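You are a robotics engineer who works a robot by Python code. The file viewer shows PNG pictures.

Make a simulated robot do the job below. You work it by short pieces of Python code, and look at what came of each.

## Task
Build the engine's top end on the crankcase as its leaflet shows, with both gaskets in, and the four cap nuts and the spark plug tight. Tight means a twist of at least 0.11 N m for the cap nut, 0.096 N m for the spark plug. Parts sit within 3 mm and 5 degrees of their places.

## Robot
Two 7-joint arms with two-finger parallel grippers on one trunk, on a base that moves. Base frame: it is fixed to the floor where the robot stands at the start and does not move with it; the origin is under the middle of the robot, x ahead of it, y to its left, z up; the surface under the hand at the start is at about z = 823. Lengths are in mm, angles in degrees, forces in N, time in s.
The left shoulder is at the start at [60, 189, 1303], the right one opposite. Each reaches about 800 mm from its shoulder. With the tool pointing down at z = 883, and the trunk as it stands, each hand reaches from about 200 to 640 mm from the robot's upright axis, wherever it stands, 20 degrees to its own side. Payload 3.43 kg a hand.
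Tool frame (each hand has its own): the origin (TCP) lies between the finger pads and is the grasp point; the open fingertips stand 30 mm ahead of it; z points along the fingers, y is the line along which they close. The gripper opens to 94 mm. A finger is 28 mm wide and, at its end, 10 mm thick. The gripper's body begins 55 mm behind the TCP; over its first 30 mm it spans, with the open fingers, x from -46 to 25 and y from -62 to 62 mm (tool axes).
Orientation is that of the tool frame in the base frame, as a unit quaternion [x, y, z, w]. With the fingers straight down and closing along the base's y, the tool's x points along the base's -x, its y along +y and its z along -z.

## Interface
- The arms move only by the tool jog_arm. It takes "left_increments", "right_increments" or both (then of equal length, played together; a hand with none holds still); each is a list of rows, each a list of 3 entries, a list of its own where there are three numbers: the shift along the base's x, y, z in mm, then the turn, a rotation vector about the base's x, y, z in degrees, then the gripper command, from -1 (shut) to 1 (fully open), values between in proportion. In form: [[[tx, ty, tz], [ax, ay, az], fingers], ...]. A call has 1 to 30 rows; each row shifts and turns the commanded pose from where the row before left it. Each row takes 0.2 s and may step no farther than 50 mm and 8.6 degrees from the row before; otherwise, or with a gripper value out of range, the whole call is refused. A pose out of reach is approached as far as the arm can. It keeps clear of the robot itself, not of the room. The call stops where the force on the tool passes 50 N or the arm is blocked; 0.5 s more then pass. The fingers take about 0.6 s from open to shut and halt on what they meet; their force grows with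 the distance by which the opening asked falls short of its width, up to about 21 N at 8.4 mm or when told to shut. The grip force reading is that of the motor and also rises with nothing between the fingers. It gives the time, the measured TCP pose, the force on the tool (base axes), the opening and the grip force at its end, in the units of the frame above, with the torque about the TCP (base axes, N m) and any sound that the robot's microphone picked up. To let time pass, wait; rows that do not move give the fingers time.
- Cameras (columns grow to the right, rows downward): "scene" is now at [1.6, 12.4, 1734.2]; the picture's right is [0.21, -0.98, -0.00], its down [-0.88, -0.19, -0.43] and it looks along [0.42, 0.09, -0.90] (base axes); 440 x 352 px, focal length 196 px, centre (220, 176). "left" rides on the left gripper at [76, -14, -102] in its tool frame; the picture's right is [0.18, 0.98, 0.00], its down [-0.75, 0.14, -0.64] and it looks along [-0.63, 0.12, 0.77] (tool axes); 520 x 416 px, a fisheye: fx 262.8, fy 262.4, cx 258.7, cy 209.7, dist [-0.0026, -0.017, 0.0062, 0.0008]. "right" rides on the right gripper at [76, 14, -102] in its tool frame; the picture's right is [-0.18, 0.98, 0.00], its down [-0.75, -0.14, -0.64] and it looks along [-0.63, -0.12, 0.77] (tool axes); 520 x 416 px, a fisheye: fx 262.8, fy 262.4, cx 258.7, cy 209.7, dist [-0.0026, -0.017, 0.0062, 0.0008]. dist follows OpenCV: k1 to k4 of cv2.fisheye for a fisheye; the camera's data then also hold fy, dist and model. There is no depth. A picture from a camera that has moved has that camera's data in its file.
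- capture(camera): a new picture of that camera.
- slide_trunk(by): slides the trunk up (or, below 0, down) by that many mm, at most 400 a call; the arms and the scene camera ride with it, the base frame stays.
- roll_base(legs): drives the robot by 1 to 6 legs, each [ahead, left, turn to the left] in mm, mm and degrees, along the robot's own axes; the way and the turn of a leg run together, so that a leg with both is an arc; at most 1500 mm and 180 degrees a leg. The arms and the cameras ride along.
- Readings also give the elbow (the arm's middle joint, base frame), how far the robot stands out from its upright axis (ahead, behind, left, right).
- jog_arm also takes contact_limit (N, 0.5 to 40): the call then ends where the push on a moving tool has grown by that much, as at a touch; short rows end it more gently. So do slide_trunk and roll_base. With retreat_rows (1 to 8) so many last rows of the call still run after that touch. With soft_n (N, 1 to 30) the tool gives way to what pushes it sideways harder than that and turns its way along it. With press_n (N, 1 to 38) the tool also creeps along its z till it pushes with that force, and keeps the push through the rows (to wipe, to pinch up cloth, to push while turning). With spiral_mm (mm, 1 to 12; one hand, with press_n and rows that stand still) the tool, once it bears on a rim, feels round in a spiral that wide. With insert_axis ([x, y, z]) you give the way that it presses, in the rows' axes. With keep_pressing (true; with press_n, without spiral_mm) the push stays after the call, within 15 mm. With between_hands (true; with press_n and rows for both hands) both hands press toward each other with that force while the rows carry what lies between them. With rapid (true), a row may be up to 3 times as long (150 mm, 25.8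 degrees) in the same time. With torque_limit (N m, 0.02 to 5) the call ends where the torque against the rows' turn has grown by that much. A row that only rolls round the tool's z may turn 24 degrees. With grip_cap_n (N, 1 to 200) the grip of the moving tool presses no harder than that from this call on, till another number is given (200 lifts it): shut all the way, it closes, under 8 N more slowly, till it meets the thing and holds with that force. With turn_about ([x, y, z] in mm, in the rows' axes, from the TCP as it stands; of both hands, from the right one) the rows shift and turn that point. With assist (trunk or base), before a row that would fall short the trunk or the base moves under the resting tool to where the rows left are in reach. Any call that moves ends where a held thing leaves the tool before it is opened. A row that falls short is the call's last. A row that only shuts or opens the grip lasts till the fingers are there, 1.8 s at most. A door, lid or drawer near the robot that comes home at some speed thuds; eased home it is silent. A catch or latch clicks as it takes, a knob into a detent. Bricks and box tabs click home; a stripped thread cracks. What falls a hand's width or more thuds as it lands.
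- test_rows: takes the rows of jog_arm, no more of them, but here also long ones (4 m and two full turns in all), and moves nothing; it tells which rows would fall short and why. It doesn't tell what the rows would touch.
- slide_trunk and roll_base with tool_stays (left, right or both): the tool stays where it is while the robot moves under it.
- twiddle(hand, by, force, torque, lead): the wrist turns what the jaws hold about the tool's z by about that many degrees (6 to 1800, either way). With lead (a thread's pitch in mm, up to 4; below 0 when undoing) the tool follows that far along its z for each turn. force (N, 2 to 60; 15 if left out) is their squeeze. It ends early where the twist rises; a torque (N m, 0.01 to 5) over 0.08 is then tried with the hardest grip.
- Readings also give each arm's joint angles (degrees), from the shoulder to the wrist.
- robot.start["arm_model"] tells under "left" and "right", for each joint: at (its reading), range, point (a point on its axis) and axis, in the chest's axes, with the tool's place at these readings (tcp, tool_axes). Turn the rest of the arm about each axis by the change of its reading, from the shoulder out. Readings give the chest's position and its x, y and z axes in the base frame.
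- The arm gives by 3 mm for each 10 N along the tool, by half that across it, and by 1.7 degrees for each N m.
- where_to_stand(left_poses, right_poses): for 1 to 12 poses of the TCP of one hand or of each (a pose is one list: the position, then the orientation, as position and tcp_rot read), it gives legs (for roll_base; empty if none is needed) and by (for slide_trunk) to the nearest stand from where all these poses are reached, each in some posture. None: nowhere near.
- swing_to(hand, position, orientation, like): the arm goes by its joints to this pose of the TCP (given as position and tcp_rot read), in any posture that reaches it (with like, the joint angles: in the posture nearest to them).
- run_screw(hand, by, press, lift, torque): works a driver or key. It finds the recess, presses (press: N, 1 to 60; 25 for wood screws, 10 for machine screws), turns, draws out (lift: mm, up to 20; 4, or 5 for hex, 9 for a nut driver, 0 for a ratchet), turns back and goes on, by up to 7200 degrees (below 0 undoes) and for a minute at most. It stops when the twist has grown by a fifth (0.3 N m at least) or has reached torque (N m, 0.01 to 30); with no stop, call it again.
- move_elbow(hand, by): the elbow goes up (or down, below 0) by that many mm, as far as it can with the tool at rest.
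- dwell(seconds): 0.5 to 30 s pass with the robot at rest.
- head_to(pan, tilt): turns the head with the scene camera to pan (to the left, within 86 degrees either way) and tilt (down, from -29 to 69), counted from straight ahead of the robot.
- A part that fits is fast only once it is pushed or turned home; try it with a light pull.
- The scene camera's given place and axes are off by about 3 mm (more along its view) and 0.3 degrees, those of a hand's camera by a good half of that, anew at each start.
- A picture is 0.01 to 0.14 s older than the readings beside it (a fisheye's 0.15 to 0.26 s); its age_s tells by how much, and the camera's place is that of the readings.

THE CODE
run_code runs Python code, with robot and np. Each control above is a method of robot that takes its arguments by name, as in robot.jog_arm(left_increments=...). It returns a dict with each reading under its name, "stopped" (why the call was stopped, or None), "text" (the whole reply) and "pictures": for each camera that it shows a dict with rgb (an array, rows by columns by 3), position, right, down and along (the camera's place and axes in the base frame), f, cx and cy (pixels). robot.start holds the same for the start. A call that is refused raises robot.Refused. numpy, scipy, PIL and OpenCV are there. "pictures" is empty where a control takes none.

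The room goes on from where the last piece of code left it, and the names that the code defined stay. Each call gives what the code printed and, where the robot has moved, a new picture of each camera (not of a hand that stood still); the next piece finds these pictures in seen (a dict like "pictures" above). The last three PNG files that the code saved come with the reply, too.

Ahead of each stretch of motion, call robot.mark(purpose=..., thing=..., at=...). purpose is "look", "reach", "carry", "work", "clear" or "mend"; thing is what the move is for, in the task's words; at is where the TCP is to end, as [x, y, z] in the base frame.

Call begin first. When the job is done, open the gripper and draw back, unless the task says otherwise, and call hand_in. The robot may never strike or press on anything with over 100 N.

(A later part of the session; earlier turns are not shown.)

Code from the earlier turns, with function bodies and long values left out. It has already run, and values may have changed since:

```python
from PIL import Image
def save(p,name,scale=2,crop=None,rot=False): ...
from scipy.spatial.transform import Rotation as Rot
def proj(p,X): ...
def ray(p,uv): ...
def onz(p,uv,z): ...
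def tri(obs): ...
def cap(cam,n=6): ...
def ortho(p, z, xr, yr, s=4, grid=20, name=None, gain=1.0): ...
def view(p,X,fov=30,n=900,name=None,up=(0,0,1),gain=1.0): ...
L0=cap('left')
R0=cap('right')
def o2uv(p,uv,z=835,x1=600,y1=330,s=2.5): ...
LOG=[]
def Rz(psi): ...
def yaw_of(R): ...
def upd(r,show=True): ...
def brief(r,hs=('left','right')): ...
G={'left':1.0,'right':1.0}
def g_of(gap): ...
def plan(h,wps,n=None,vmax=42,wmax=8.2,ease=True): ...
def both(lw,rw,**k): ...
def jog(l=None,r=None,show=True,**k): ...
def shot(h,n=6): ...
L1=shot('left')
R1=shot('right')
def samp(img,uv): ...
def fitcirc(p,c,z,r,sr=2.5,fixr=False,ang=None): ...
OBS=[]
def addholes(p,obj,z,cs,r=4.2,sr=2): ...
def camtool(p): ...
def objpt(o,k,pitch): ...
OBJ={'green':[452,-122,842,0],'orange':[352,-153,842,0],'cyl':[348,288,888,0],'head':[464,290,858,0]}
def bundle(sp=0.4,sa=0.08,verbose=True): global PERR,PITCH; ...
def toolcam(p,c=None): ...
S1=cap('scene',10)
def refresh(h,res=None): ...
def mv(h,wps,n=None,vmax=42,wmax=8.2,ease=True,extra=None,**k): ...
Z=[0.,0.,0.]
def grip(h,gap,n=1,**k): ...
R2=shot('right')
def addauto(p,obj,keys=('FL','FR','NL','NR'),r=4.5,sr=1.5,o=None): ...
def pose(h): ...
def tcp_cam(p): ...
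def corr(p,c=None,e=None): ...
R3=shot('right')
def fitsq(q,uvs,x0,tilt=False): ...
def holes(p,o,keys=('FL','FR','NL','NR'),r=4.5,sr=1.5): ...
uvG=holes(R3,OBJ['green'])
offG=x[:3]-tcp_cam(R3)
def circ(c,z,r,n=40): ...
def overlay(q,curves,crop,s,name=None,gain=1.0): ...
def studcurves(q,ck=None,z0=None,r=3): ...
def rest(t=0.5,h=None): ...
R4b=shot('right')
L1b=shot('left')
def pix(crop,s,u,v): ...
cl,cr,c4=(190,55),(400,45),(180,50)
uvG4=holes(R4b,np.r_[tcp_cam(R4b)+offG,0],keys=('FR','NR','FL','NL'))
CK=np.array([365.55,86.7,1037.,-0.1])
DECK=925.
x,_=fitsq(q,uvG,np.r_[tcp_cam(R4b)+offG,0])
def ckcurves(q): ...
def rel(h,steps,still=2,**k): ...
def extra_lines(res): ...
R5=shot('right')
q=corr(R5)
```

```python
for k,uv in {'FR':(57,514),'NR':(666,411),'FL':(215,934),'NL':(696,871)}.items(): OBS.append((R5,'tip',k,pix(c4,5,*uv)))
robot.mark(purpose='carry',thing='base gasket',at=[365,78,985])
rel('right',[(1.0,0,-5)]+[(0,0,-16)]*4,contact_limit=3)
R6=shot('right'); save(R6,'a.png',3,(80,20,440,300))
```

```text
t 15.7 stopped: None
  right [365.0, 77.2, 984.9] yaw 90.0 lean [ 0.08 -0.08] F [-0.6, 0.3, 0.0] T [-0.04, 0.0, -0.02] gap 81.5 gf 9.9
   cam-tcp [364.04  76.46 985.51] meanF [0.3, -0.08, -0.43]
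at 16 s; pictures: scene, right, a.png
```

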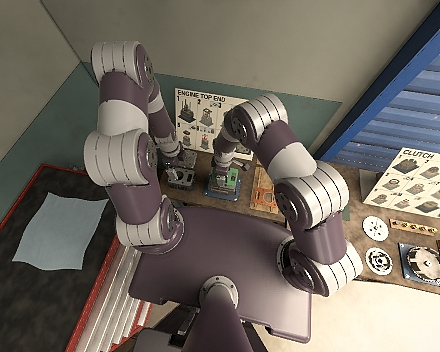

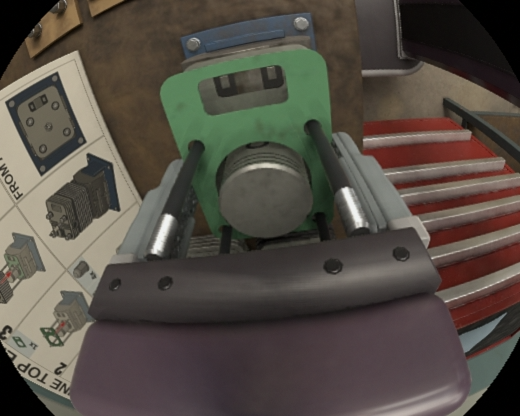

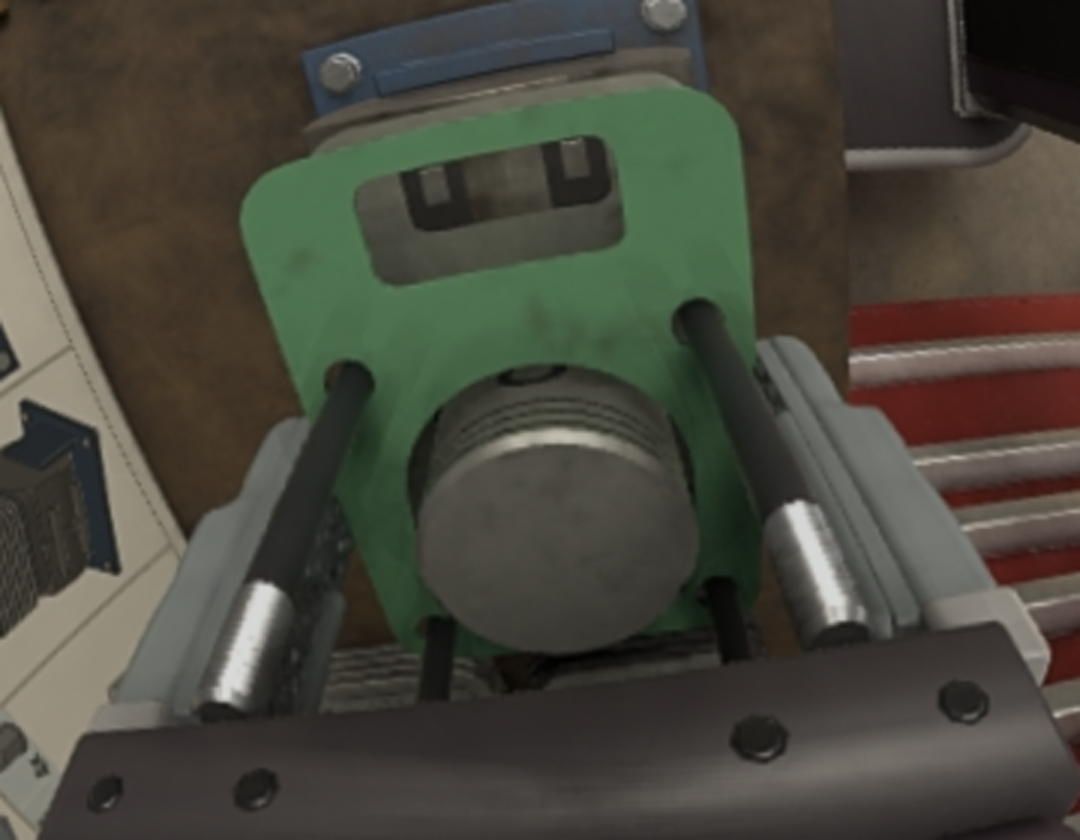

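```python
robot.mark(purpose='clear',thing='base gasket',at=[365,77,985])
rel('right',[(0,0,0,0,g_of(90))],still=3)
R7=shot('right'); save(R7,'a.png',3,(80,0,440,280))
ortho(corr(R7),926.5,(305,425),(-10,140),6,10,name='b.png',gain=1.3);
```

```text
t 16.9 stopped: None
  right [364.7, 76.9, 984.5] yaw 90.0 lean [ 0.   -0.16] F [0.3, 0.4, -0.6] T [0.01, 0.0, -0.01] gap 90.3 gf 0.0
   cam-tcp [364.3   75.91 986.19] meanF [-0.02, -0.11, 0.03]
at 17 s; pictures: scene, right, a.png, b.png
```

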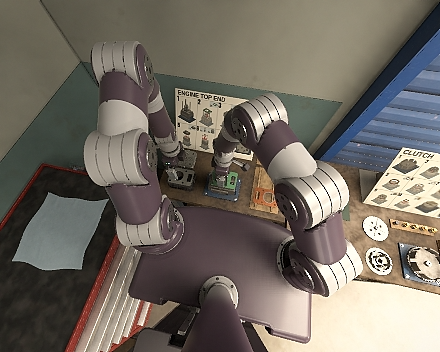

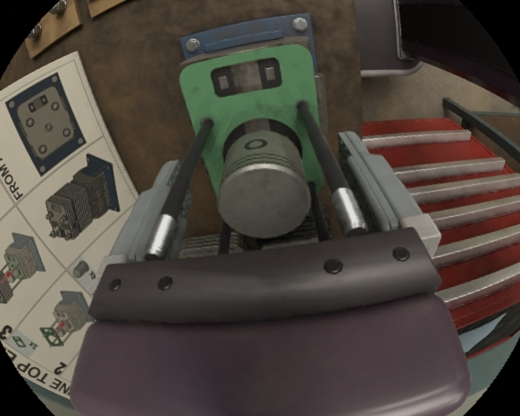

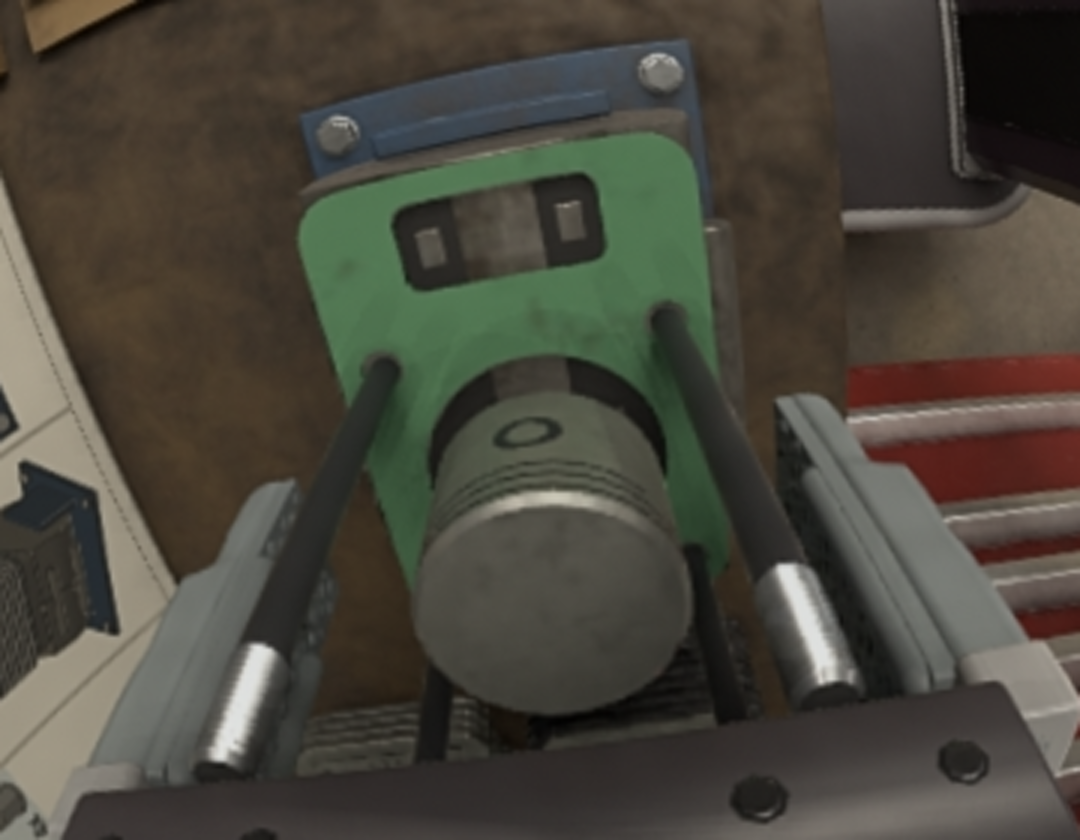

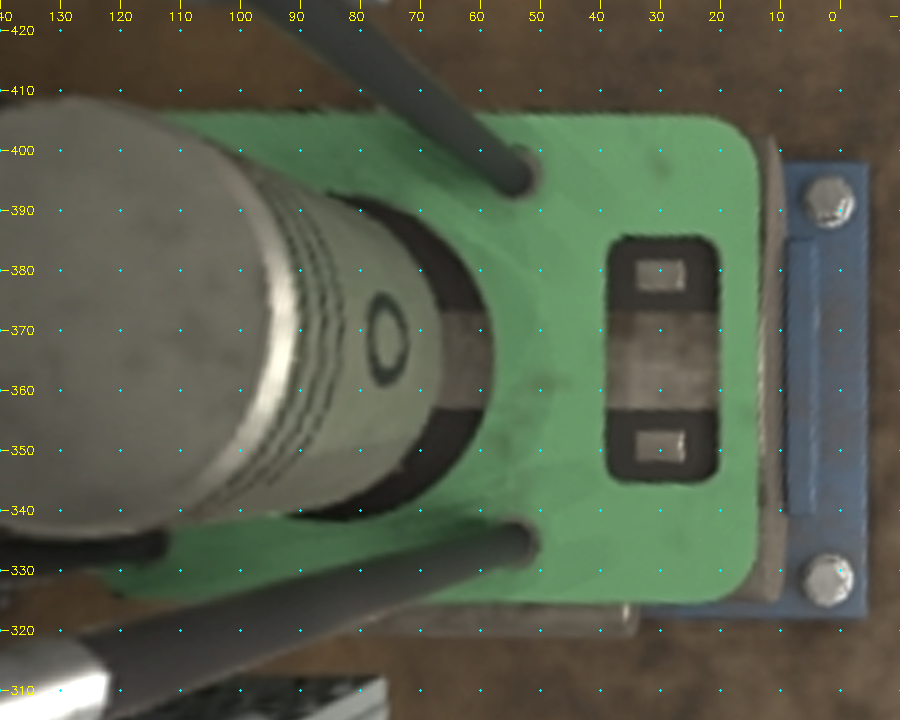

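```python
def virt(h,tcp,psi):
    p0=R0 if h=='right' else L0; t=toolcam(p0); R=Rz(psi); q=dict(t); q['position']=np.array(tcp)+R.apply(t['position'])
    for k in('right','down','along'): q[k]=R.apply(t[k])
    return q
T=np.array([objpt(CK,k,PITCH) for k in('FL','FR','NL','NR')])
for tcp,psi in(([375,-115,1085],20),([375,-115,1085],0),([360,-120,1060],10),([390,-120,1060],15),([400,-130,1040],10)):
    print(tcp,psi,proj(virt('right',tcp,psi),T).round(0).tolist(),proj(virt('right',tcp,psi),[365,75,1105]).round(0))
bundle(0.6,0.08)
def rrect(o,z,hx,y0,y1,r=10,flip=1):
    P=[]
    for cx,cy,a0 in((hx-r,y1-r,0),(-hx+r,y1-r,90),(-hx+r,y0+r,180),(hx-r,y0+r,270)):
        for a in np.radians(np.linspace(a0,a0+90,6)): P.append([cx+r*np.cos(a),(cy+r*np.sin(a))*flip])
    P.append(P[0]); P=np.array(P); P=np.concatenate([np.linspace(P[i],P[i+1],6) for i in range(len(P)-1)])
    return Rot.from_euler('z',o[3],degrees=True).apply(np.c_[P,np.zeros(len(P))])+[o[0],o[1],z]
o=OBJ['cyl']; cv=[(rrect(o,o[2],41.3,-72.5,41.3),(255,0,0)),(rrect(o,o[2]-6,48.5,-79.5,48.5,16),(0,255,255))]
q=corr(L1b,e=PERR[id(L1b)]); A=overlay(q,cv,(205,20,430,170),6,'a.png',1.3)
q=corr(L0,e=PERR[id(L0)]); overlay(q,cv,(320,60,420,160),10,'b.png',1.8)
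q=corr(R0,e=PERR[id(R0)]); overlay(q,[],(455,40,520,145),10,'c.png',2.5);
```

```text
[375, -115, 1085] 20 [[479.0, 218.0], [443.0, 210.0], [509.0, 169.0], [476.0, 153.0]] [514. 240.]
[375, -115, 1085] 0 [[515.0, 151.0], [473.0, 154.0], [528.0, 88.0], [485.0, 81.0]] [554. 166.]
[360, -120, 1060] 10 [[509.0, 215.0], [471.0, 216.0], [536.0, 160.0], [501.0, 152.0]] [547. 246.]
[390, -120, 1060] 15 [[512.0, 207.0], [478.0, 202.0], [542.0, 152.0], [511.0, 136.0]] [558. 232.]
[400, -130, 1040] 10 [[544.0, 195.0], [512.0, 193.0], [572.0, 134.0], [543.0, 118.0]] [599. 221.]
cost 8.527348220284672 rms px 0.06684922861474875 pitch 61.9 0.16
left [ 0.01 -0.15 -1.04 -0.24 -0.13  0.14] [0.77 0.75 1.22 0.11 0.11 0.12]
right [-0.51 -1.1   1.04  0.04 -0.02  0.15] [0.68 0.67 1.22 0.09 0.1  0.11]
green [ 4.5563e+02 -1.2296e+02  8.3684e+02  1.0000e-02] [0.79 0.65 1.52 0.4 ]
orange [ 3.5410e+02 -1.5391e+02  8.3686e+02 -1.8000e-01] [0.65 0.61 1.37 0.16]
cyl [3.5137e+02 2.9097e+02 8.8673e+02 4.5000e-01] [0.69 0.75 1.46 0.16]
head [4.7058e+02 2.9366e+02 8.5515e+02 4.8000e-01] [0.79 0.83 1.56 0.2 ]
tip [ 3.65480e+02  8.67100e+01  1.03697e+03 -1.80000e-01] [0.55 0.52 1.3  0.14]
base [ 3.6574e+02  8.6610e+01  9.2506e+02 -4.0000e-02] [0.54 0.52 1.4  0.21]
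[[-0.2   0.17  0.17  0.05  0.   -0.01]
 [ 0.14  0.08  0.04 -0.01 -0.03  0.01]
 [-0.2  -0.2  -0.01 -0.02  0.02 -0.01]
 [ 0.19  0.05 -0.17  0.   -0.01 -0.  ]
 [ 0.11 -0.08 -0.03 -0.03  0.01 -0.01]
 [-0.06 -0.03 -0.01  0.    0.   -0.02]]
at 17 s; pictures: a.png, b.png, c.png
```

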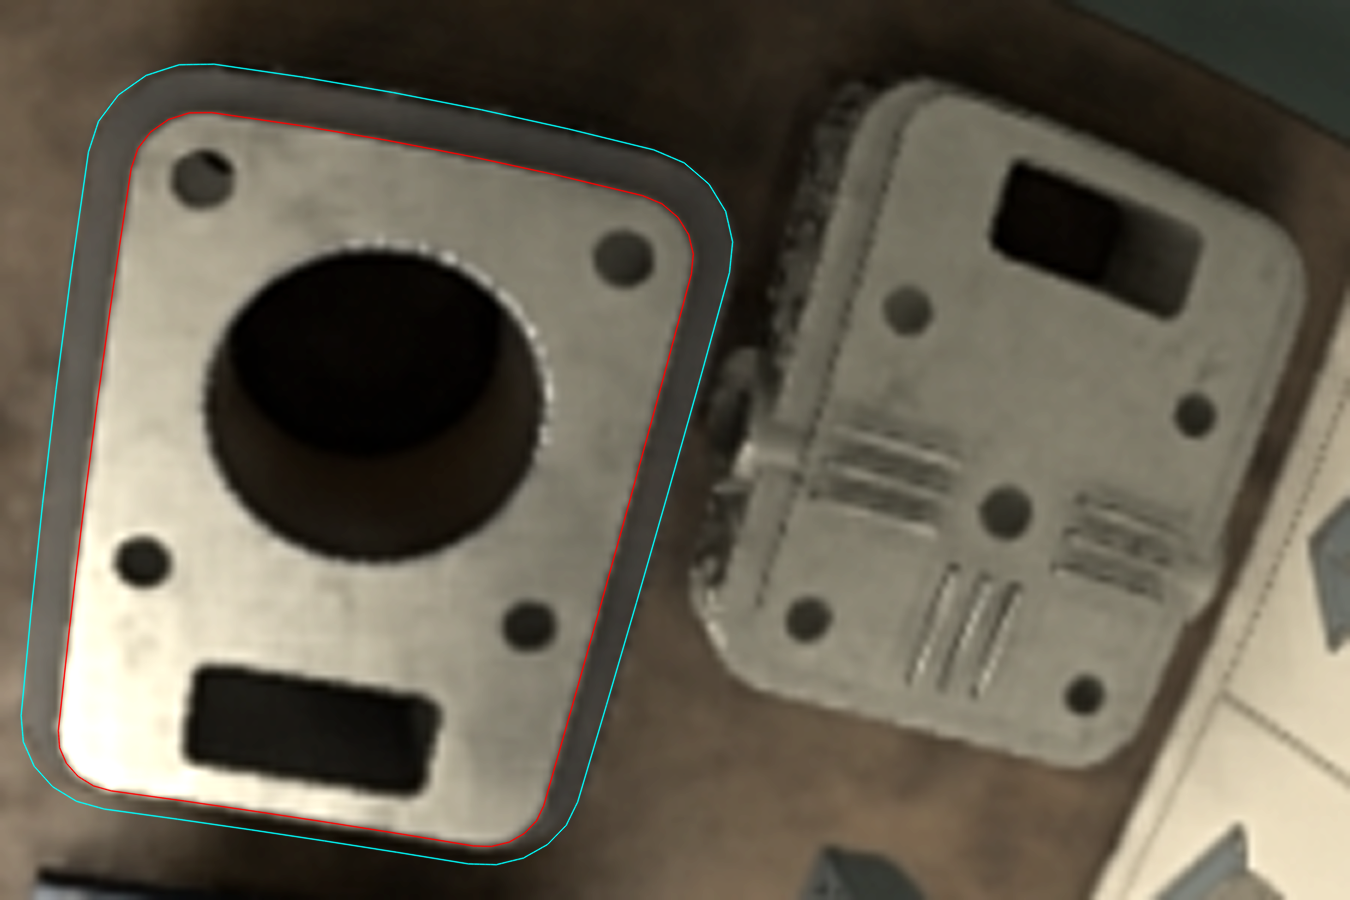

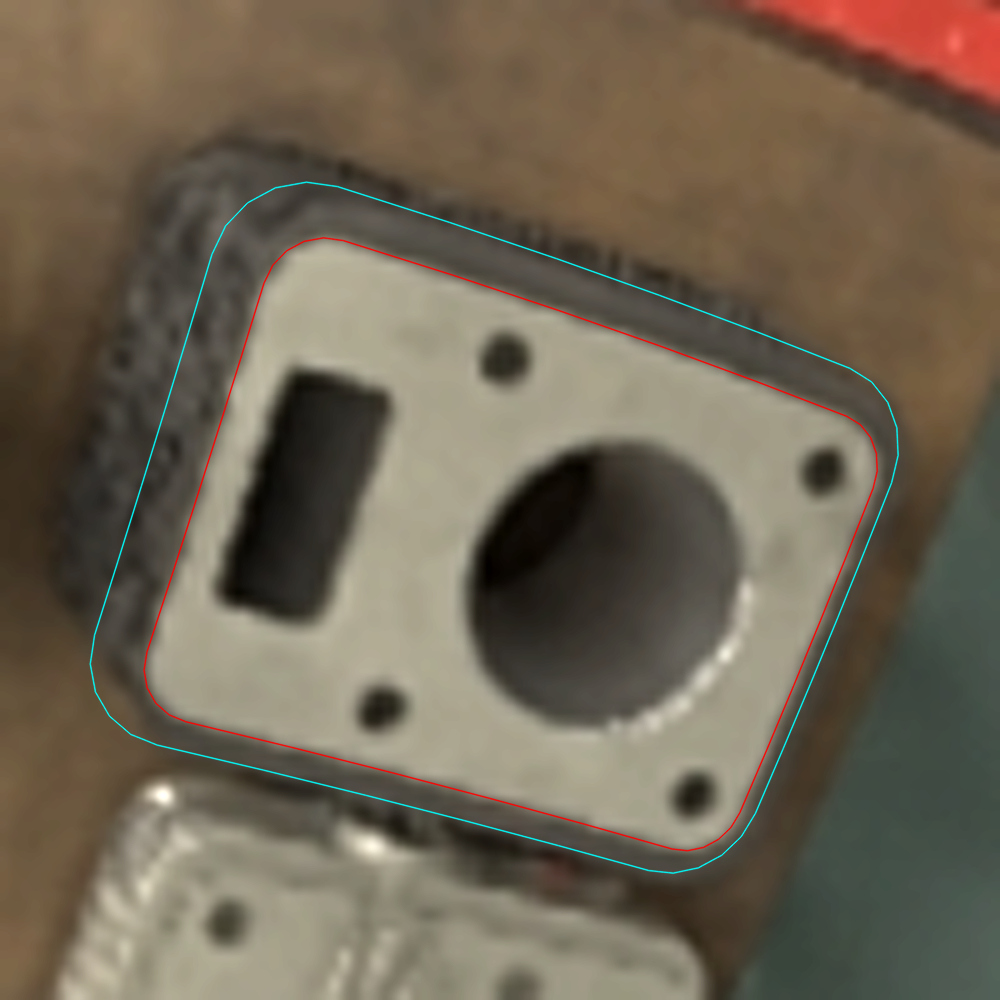

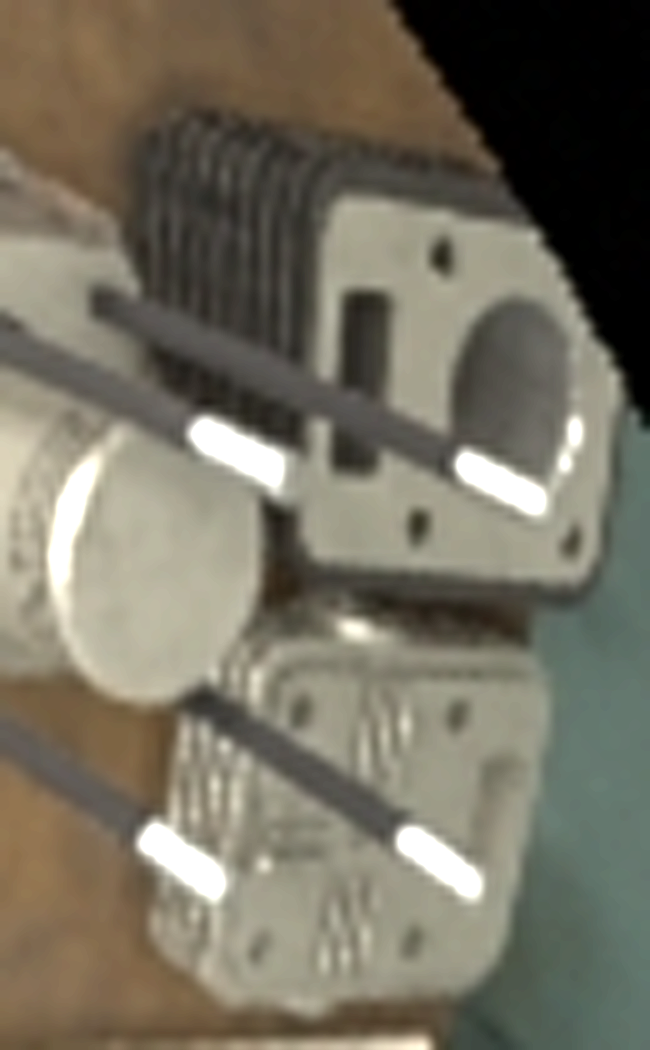

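```python
CK=np.array([365.55,86.7,1037.,-0.1])
l,r=both([([351.5,278,926],-89.55,g_of(90))],[([365,62,1025],90,None),([368,-10,1085],82,None),([375,-115,1100],22,None)],vmax=36)
l+= [[Z,Z,l[-1][2]]]*2; r+=[[Z,Z,r[-1][2]]]*2
print(len(l),robot.test_rows(left_increments=l,right_increments=r)['text'])
robot.mark(purpose='reach',thing='cylinder',at=[351.5,278,926])
jog(l,r)
L2=shot('left'); R8=shot('right')
print(tcp_cam(L2))
addauto(L2,'cyl',sr=3); addauto(L2,'head',('FL','NL'),sr=3)
ortho(corr(L2),886.7,(280,430),(200,360),6,10,name='a.png')
q=corr(R8); overlay(q,studcurves(q),(340,80,520,280),5,'b.png',1.5);
```

```text
18 every row is in reach
t 20.6 stopped: None
  left [353.2, 277.1, 926.4] yaw -89.7 lean [-0.08  0.08] F [0.2, 0.1, 0.3] T [-0.04, -0.03, 0.01] gap 89.9 gf 0.0
  right [378.4, -114.9, 1098.9] yaw 22.1 lean [-0.09 -0.13] F [0.4, 0.4, -0.3] T [0.05, 0.01, 0.03] gap 90.3 gf 0.1
[353.19249475 277.46218787 926.43632934]
cyl FL [381.   324.1    4.46] | cyl FR [385.37 263.26   4.42] | cyl NL [321.84 322.19   4.54] | cyl NR [318.6  258.21   3.76] | 
head FL [499.86 325.43   4.43] | head NL [438.14 324.93   4.54] |
at 21 s; pictures: scene, right, left, a.png, b.png
```

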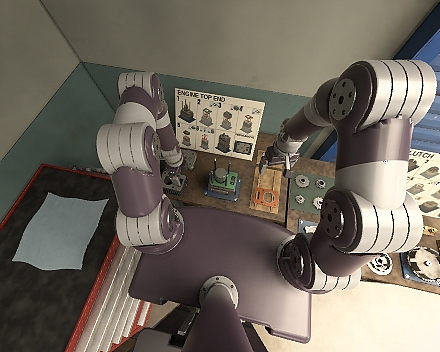

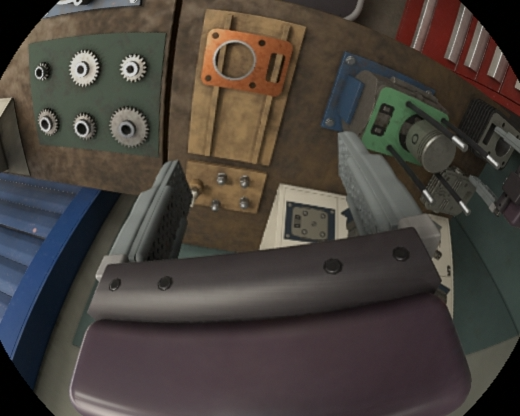

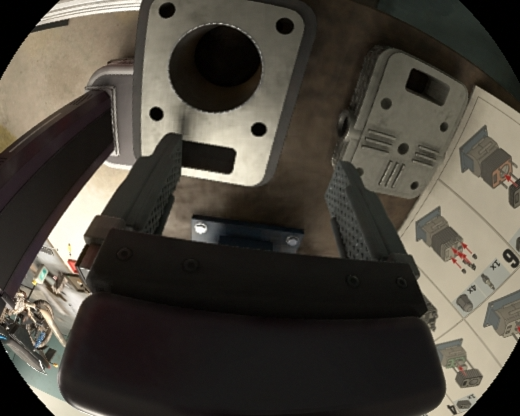

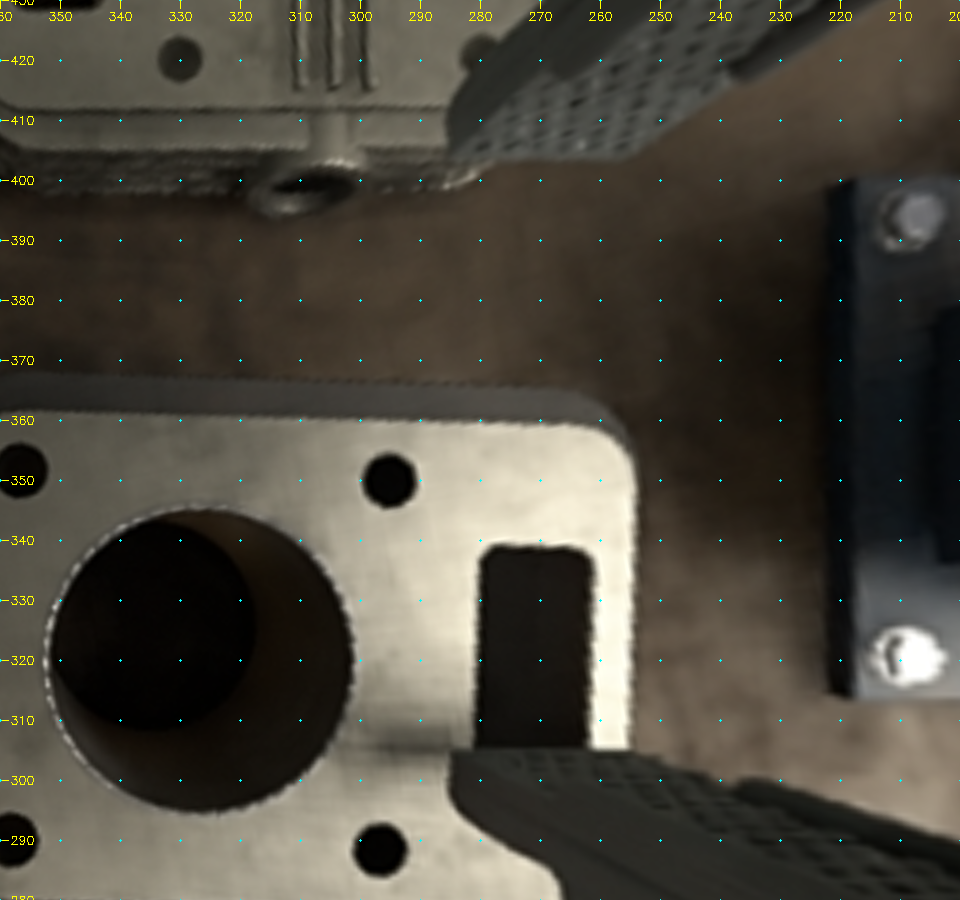

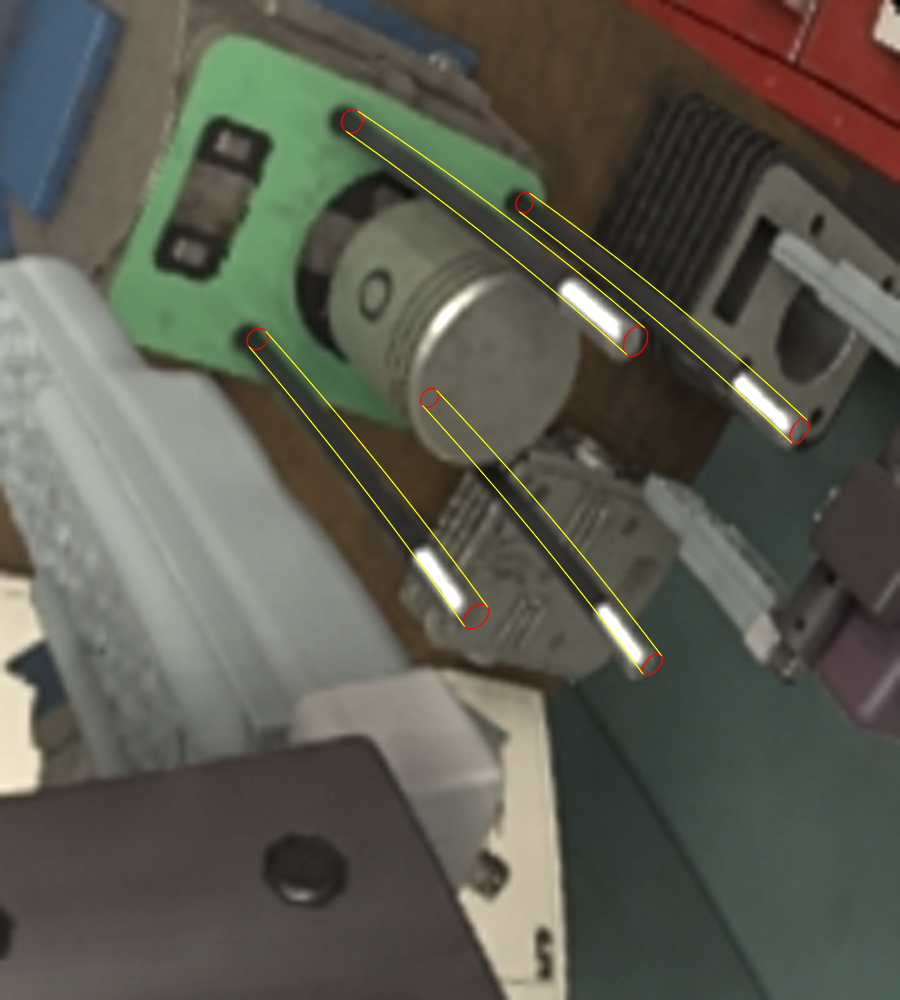

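```python
print(LOG[-1]['text'])
OBS[:]=[o for o in OBS if o[0] is not L2]
OBJ['cyl2']=np.array([320,326,886.7,-1.8])
addauto(L2,'cyl2',sr=3); addauto(L2,'head',('FL','NL','C','FR'),sr=4)
ortho(corr(L2),886.7,(240,530),(220,420),4,10,name='a.png',gain=1.3)
S2=cap('scene'); Image.fromarray(np.hstack([ortho(S1,823,(230,560),(130,450),2.4,20),ortho(S2,823,(230,560),(130,450),2.4,20)])).save('b.png')
```

```text
time_s: 20.6
left_position: [353.2, 277.1, 926.4]
left_tcp_rot: [0.705, 0.709, 0.0, -0.001]
left_wrist_force: [0.2, 0.1, 0.3]
left_mean force: [0.12, 0.17, -0.29]
left_ft_torque: [-0.04, -0.03, 0.01]
left_finger_gap: 89.9
left_finger_force: 0.0
left_joint angles: [16.7, 42.8, 40.8, 96.2, 4.2, 0.1, -110.7]
left_elbow: [316.0, 267.0, 1402.9]
right_position: [378.4, -114.9, 1098.9]
right_tcp_rot: [-0.192, 0.981, -0.001, -0.001]
right_wrist_force: [0.4, 0.4, -0.3]
right_mean force: [-0.27, -0.21, -0.03]
right_ft_torque: [0.05, 0.01, 0.03]
right_finger_gap: 90.3
right_finger_force: 0.1
right_joint angles: [-13.2, 18.2, 26.7, 112.2, -0.3, 22.8, -8.6]
right_elbow: [240.7, -147.8, 1544.0]
left joints allow a turn about the tool's z of: [230.0, -360.0]
right joints allow a turn about the tool's z of: [180.0, -160.0]
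trunk travel left (down, up): [-875.0, 115.0]
robot x, y, heading: [-4.3, -0.4, 0.1]
stands out: [426.0, 230.0, 381.0, 267.0]
chest position: [2.1, -0.1, 1302.6]
chest axes: [[1.0, 0.0, -0.0016], [0.0, 1.0, -0.0005], [0.0016, 0.0005, 1.0]]
head pan, tilt: [12.3, 64.4]
cyl2 FL [351.62 356.7    4.59] | cyl2 FR [349.87 295.11   4.52] | cyl2 NL [290.03 358.23   4.55] | cyl2 NR [288.35 296.68   4.49] | 
head FL [499.86 325.43   4.43] | head NL [438.14 324.93   4.54] | head C [469.22 294.41   5.28] | head FR [500.28 263.85   4.29] |
at 21 s; pictures: a.png, b.png
```

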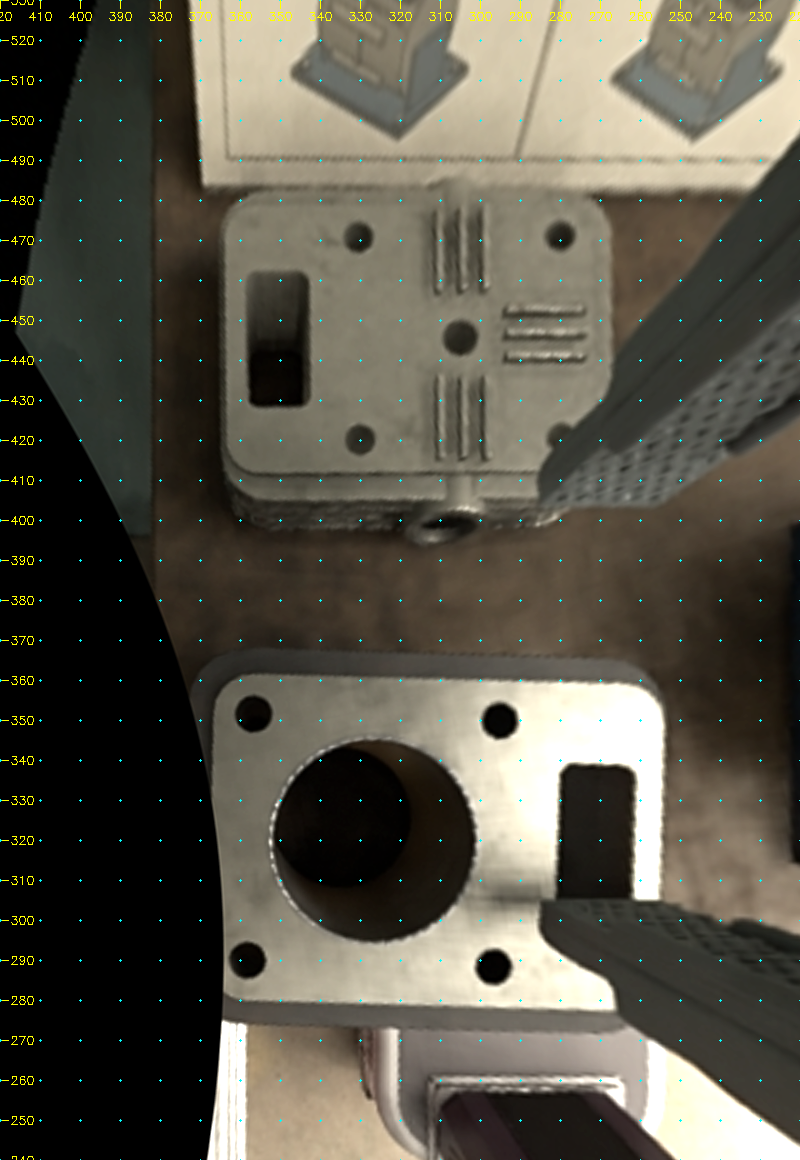

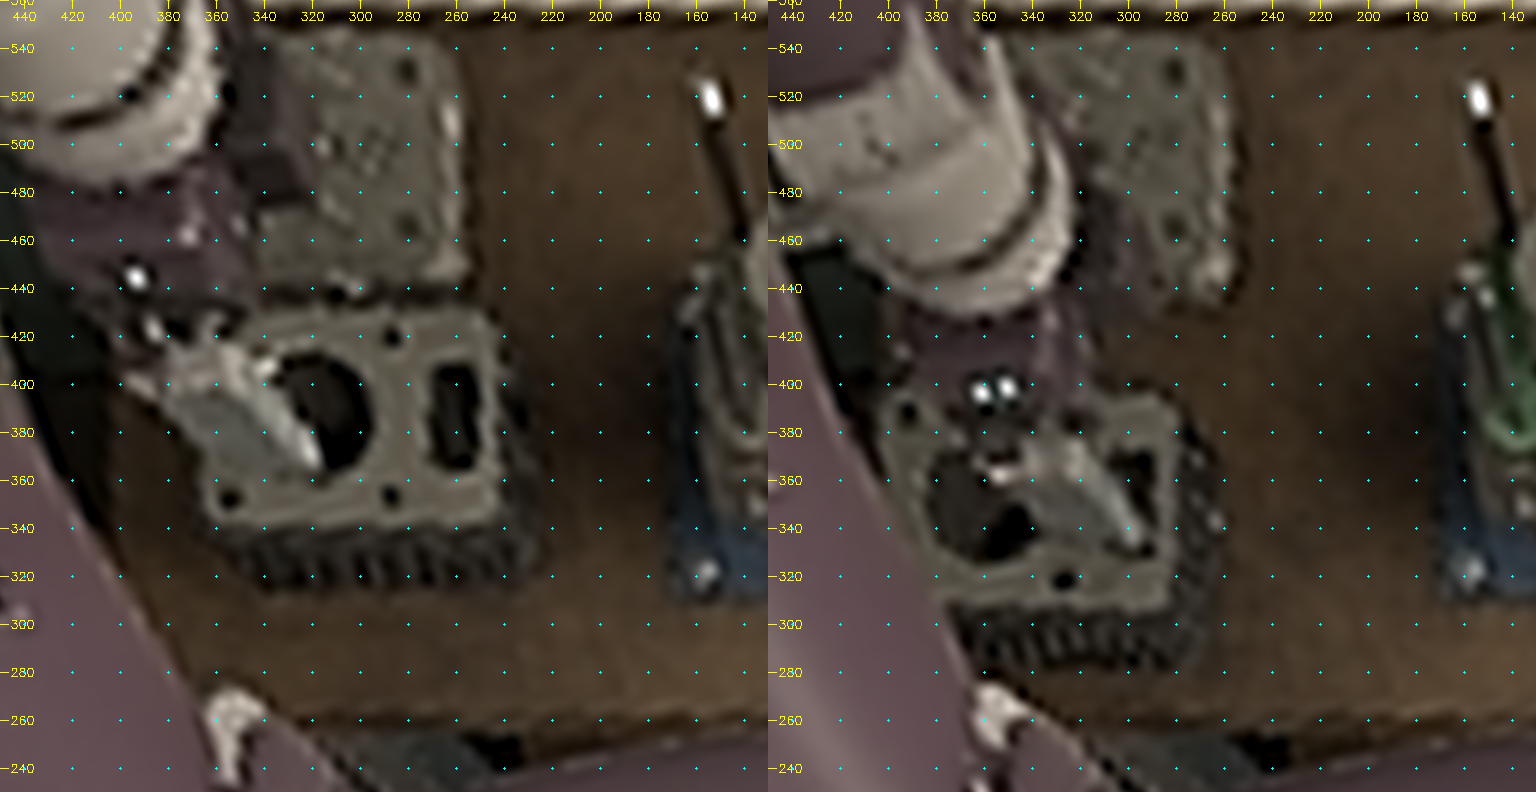

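```python
bundle(0.7,0.08)
o=OBJ['cyl2']; tgt=objpt(o,'C',PITCH)+Rot.from_euler('z',o[3],degrees=True).apply([0,-13,0])
print(tgt)
robot.mark(purpose='reach',thing='cylinder',at=[float(tgt[0]),float(tgt[1]),911])
mv('left',[([335,298,929],-90.6,None),([tgt[0],tgt[1],923],-90+o[3],None)],vmax=16,extra=[[Z,Z,G['left']]]*2)
L3=shot('left'); uvC=holes(L3,o,sr=3); x,e=fitsq(corr(L3),uvC,o); print(x,e,x[:3]-tcp_cam(L3))
ortho(corr(L3),x[2],(255,385),(235,385),6,10,name='a.png');
```

```text
cost 9.598352418306419 rms px 0.06655608370475595 pitch 61.94 0.16
left [ 0.09 -0.01 -1.09 -0.23 -0.12  0.11] [0.77 0.74 1.23 0.1  0.1  0.12]
right [-0.59 -1.05  1.09  0.05 -0.01  0.12] [0.7  0.69 1.23 0.09 0.1  0.11]
green [ 4.5561e+02 -1.2287e+02  8.3662e+02  4.0000e-02] [0.81 0.68 1.53 0.4 ]
orange [ 3.5405e+02 -1.5390e+02  8.3667e+02 -1.5000e-01] [0.68 0.65 1.39 0.16]
cyl [3.5111e+02 2.9129e+02 8.8635e+02 4.9000e-01] [0.68 0.71 1.43 0.16]
head [4.7042e+02 2.9408e+02 8.5466e+02 5.1000e-01] [0.75 0.76 1.49 0.16]
tip [ 3.6536e+02  8.6880e+01  1.0368e+03 -1.5000e-01] [0.56 0.52 1.32 0.14]
base [365.61  86.77 924.79  -0.  ] [0.56 0.52 1.4  0.21]
cyl2 [320.37 326.43 886.21  -1.49] [0.77 0.79 1.42 0.16]
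[[-0.24  0.18  0.14  0.05  0.   -0.01]
 [ 0.15  0.05  0.07 -0.02 -0.02  0.01]
 [-0.53 -0.05 -0.2  -0.01  0.04 -0.01]
 [ 0.28  0.01 -0.22 -0.   -0.01 -0.  ]
 [ 0.09 -0.04 -0.04 -0.02  0.02 -0.01]
 [-0.09  0.01 -0.03  0.    0.01 -0.02]
 [ 0.32 -0.17  0.29 -0.01 -0.02  0.  ]]
[320.03122741 313.43824644 886.20713149]
t 22.2 stopped: None
  left [318.4, 313.4, 922.8] yaw -91.5 lean [ 0.16 -0.  ] F [-0.1, -0.9, 0.2] T [0.02, 0.03, 0.01] gap 89.9 gf 0.0
   cam-tcp [318.55 312.46 923.54] rows 6
FL [350.97 356.82   4.57] | FR [349.27 294.77   4.45] | NL [288.77 358.32   4.59] | NR [287.14 296.29   4.47] | 
[319.00330269 326.73148055 886.6393659   -1.4656935 ] 0.13064139953451104 [  0.52866059  13.79919169 -36.52926867]
at 22 s; pictures: scene, left, a.png
```

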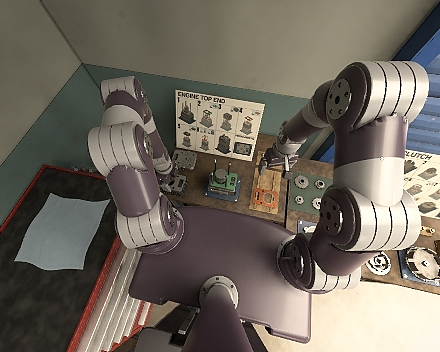

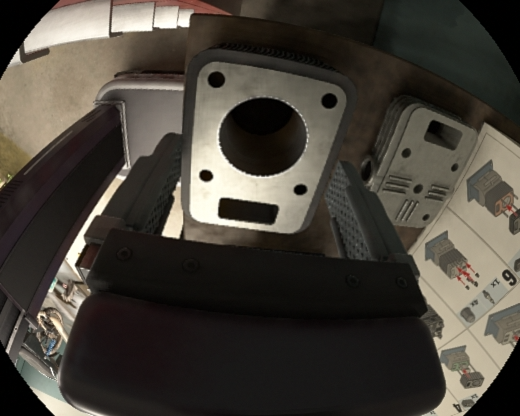

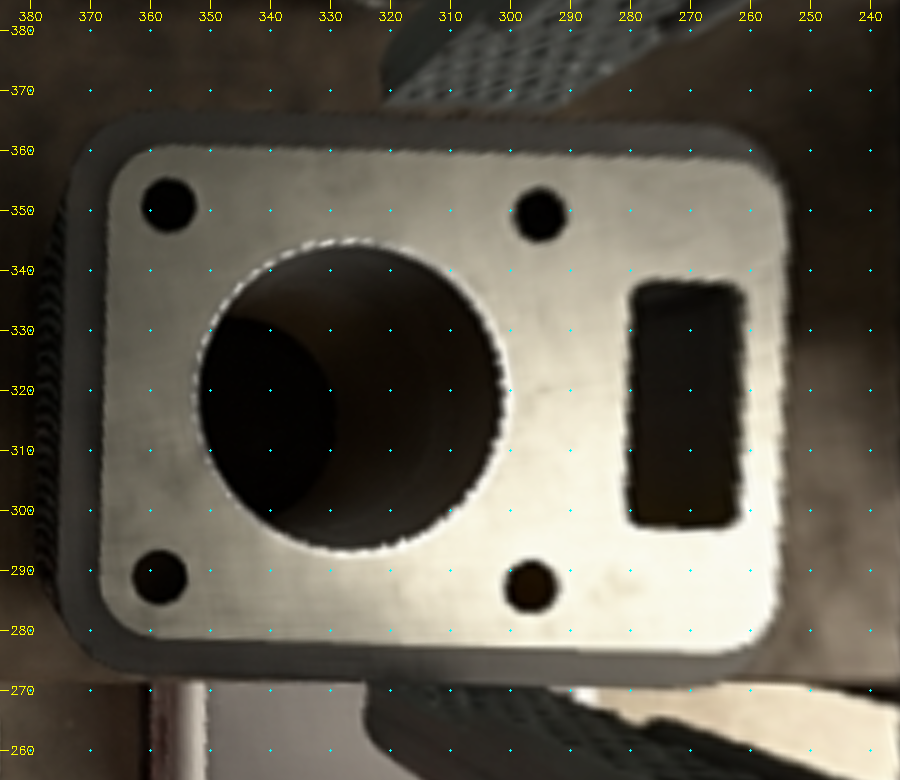

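```python
res=rel('left',[(0.2,0,-5),(0,0,-4),(0,0,-2),(0,0,-2),(0,0,-2),(0,0,-2)],still=0,contact_limit=2.5)
rest(.5,'left')
L4=shot('left'); uv4=holes(L4,x,sr=3); x4,e=fitsq(corr(L4),uv4,x); print(x4,e,x4[:3]-tcp_cam(L4))
save(L4,'a.png',3,(80,10,440,280))
```

```text
t 23.4 stopped: stopped in row 3 (left hand): the force on the tool changed by as much as was asked; the commanded pose now lies on the row's line, as far along as the tool got
  left [320.0, 313.2, 914.8] yaw -91.5 lean [ 0.16 -0.  ] F [0.2, -0.2, 3.9] T [-0.01, 0.17, -0.04] gap 89.9 gf 0.0
   cam-tcp [320.45 313.16 916.54] meanF None
   >> stopped in row 3 (left hand): the force on the tool changed by as much as was asked; the commanded pose now lies on the row's line, as far along as the tool got
t 23.9 stopped: None
  left [319.8, 313.1, 914.8] yaw -91.5 lean [ 0.16 -0.  ] F [0.2, -0.5, -0.1] T [-0.06, -0.01, 0.02] gap 89.9 gf 0.1
   cam-tcp [320.25 313.06 916.54] meanF [0.01, -0.1, 0.25]
FL [351.23 356.26   4.5 ] | FR [349.56 294.97   4.42] | NL [289.95 357.83   4.5 ] | NR [288.28 296.66   4.44] | 
[319.88711535 325.73918786 885.20773243  -1.5382783 ] 0.08415049586410817 [ -0.13752675  12.656899   -30.46090215]
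at 24 s; pictures: scene, left, a.png
```

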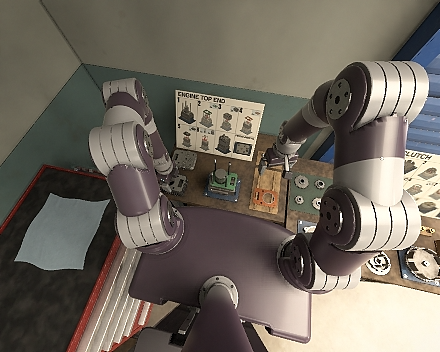

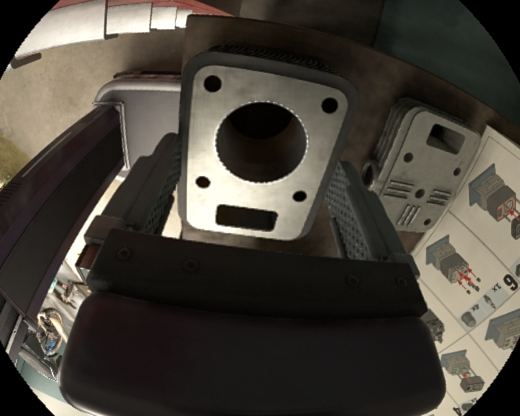

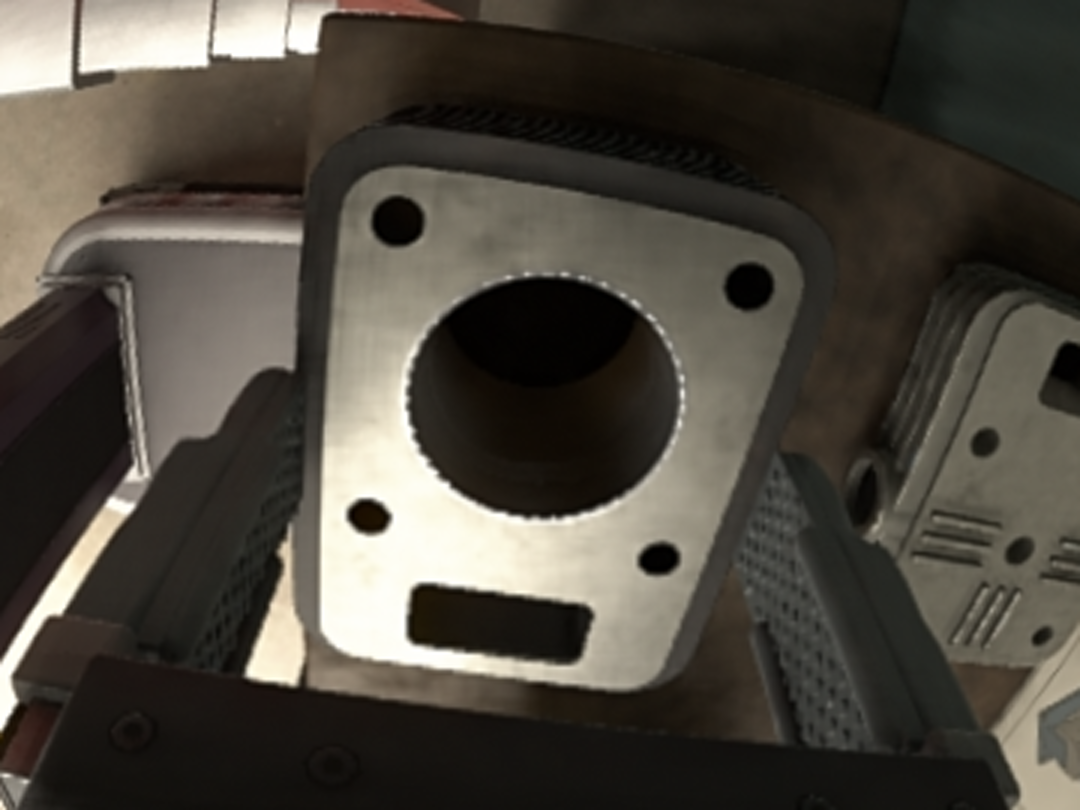

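```python
import matplotlib; matplotlib.use('Agg'); import matplotlib.pyplot as plt
def prof(q,o,a,b,w,n=200):
    R=Rot.from_euler('z',o[3],degrees=True); t=np.linspace(0,1,n)[:,None]; out=[]
    for s in np.linspace(-1,1,9):
        P=np.array(a)+t*(np.array(b)-np.array(a))+s*np.array(w)
        out.append(samp(q['rgb'].astype(float),proj(q,R.apply(np.c_[P,np.zeros(n)])+o[:3])))
    return np.mean(out,0)
fig,ax=plt.subplots(4,3,figsize=(15,12))
for i,(nm,q,o) in enumerate((('L0',corr(L0,e=PERR[id(L0)]),OBJ['cyl']),('L1b',corr(L1b,e=PERR[id(L1b)]),OBJ['cyl']),('L3',corr(L3),x),('L4',corr(L4),x4))):
    for j,(a,b,w) in enumerate((((35,15),(55,15),(0,8)),((-35,15),(-55,15),(0,8)),((0,35),(0,55),(15,0)))):
        pr=prof(q,o,a,b,w); s=np.linspace(35,55,200)
        for c,col in enumerate('rgb'): ax[i,j].plot(s,pr[:,c],col)
        P=o[:3]+np.r_[np.array(b)*46/55,0]; d=P-q['position']; sl=(d[:2]@(np.array(b)-np.array(a))/20)/-d[2]
        ax[i,j].set_title('%s %s slope %.2f'%(nm,['far','near','+y'][j],sl)); ax[i,j].grid(); ax[i,j].set_xticks(range(35,56))
plt.tight_layout(); plt.savefig('a.png',dpi=90)
ortho(toolcam(L4),30,(-30,70),(-65,65),9,5,'b.png',gain=1.8)
R9=shot('right'); view(corr(R9),[320,310,880],16,1000,'c.png',gain=2.2);
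```

```text
Traceback (most recent call last):
  File "code27", line 2, in <module>
    import matplotlib; matplotlib.use('Agg'); import matplotlib.pyplot as plt
    ^^^^^^^^^^^^^^^^^
ModuleNotFoundError: No module named 'matplotlib'
at 24 s; pictures: none, as the robot has not moved
```

```python
def prof(q,o,a,b,w,n=201):
    R=Rot.from_euler('z',o[3],degrees=True); t=np.linspace(0,1,n)[:,None]; out=[]
    for s in np.linspace(-1,1,9):
        P=np.array(a)+t*(np.array(b)-np.array(a))+s*np.array(w)
        out.append(samp(q['rgb'].astype(float),proj(q,R.apply(np.c_[P,np.zeros(n)])+o[:3])))
    return np.mean(out,0)
from scipy.signal import find_peaks
for nm,q,o in (('L0',corr(L0,e=PERR[id(L0)]),OBJ['cyl']),('L1b',corr(L1b,e=PERR[id(L1b)]),OBJ['cyl']),('L2',corr(L2,e=PERR[id(L2)]),OBJ['cyl2']),('L3',corr(L3),x),('L4',corr(L4),x4)):
    for j,(a,b,w) in enumerate((((35,15),(55,15),(0,8)),((-35,15),(-55,15),(0,8)),((0,35),(0,55),(15,0)))):
        pr=prof(q,o,a,b,w); s=np.linspace(35,55,201); g=np.linalg.norm(np.gradient(pr,axis=0),axis=1)*10
        P=o[:3]+np.r_[np.array(b)*46/55,0]; d=P-q['position']; sl=(d[:2]@(np.array(b)-np.array(a))/20)/-d[2]
        pk,_=find_peaks(g,prominence=2); print(nm,['far','near','+y'][j],'slope %.2f'%sl,[(round(s[k],1),int(g[k])) for k in pk])
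ortho(toolcam(L4),30,(-30,70),(-65,65),9,5,'b.png',gain=1.8)
R9=shot('right'); view(corr(R9),[320,310,880],16,1000,'c.png',gain=2.2);
```

```text
L0 far slope 0.36 [(np.float64(41.2), 22), (np.float64(47.0), 9), (np.float64(50.3), 7)]
L0 near slope -0.11 [(np.float64(41.1), 25)]
L0 +y slope 0.69 [(np.float64(41.7), 19)]
L1b far slope 0.27 [(np.float64(41.2), 42), (np.float64(43.6), 3), (np.float64(47.5), 22), (np.float64(49.9), 12), (np.float64(53.8), 7)]
L1b near slope 0.12 [(np.float64(41.1), 69), (np.float64(43.4), 4), (np.float64(48.1), 12)]
L1b +y slope -0.04 [(np.float64(41.0), 63), (np.float64(43.7), 6), (np.float64(47.7), 25), (np.float64(52.1), 2)]
L2 far slope 0.19 [(np.float64(37.3), 4), (np.float64(41.1), 68), (np.float64(42.4), 4), (np.float64(47.5), 16), (np.float64(51.0), 4), (np.float64(53.2), 3)]
L2 near slope 0.45 [(np.float64(41.0), 108), (np.float64(47.4), 21)]
L2 +y slope 0.13 [(np.float64(41.0), 21)]
L3 far slope 0.42 [(np.float64(37.5), 4), (np.float64(41.1), 63), (np.float64(42.8), 3), (np.float64(46.7), 4)]
L3 near slope 0.24 [(np.float64(35.9), 8), (np.float64(37.1), 2), (np.float64(38.0), 4), (np.float64(38.9), 6), (np.float64(41.0), 123), (np.float64(43.2), 3), (np.float64(46.3), 14), (np.float64(47.9), 110), (np.float64(50.9), 3)]
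L3 +y slope -0.12 [(np.float64(37.2), 4), (np.float64(41.0), 109), (np.float64(42.4), 11), (np.float64(48.0), 51), (np.float64(52.1), 6), (np.float64(54.4), 7)]
L4 far slope 0.44 [(np.float64(37.8), 6), (np.float64(41.1), 72), (np.float64(47.4), 5)]
L4 near slope 0.25 [(np.float64(38.5), 14), (np.float64(39.5), 8), (np.float64(41.0), 103), (np.float64(43.6), 9), (np.float64(47.5), 127)]
L4 +y slope -0.13 [(np.float64(37.2), 3), (np.float64(41.0), 111), (np.float64(42.2), 11), (np.float64(43.5), 10), (np.float64(48.1), 54), (np.float64(50.8), 4), (np.float64(52.8), 3)]
at 24 s; pictures: b.png, c.png
```

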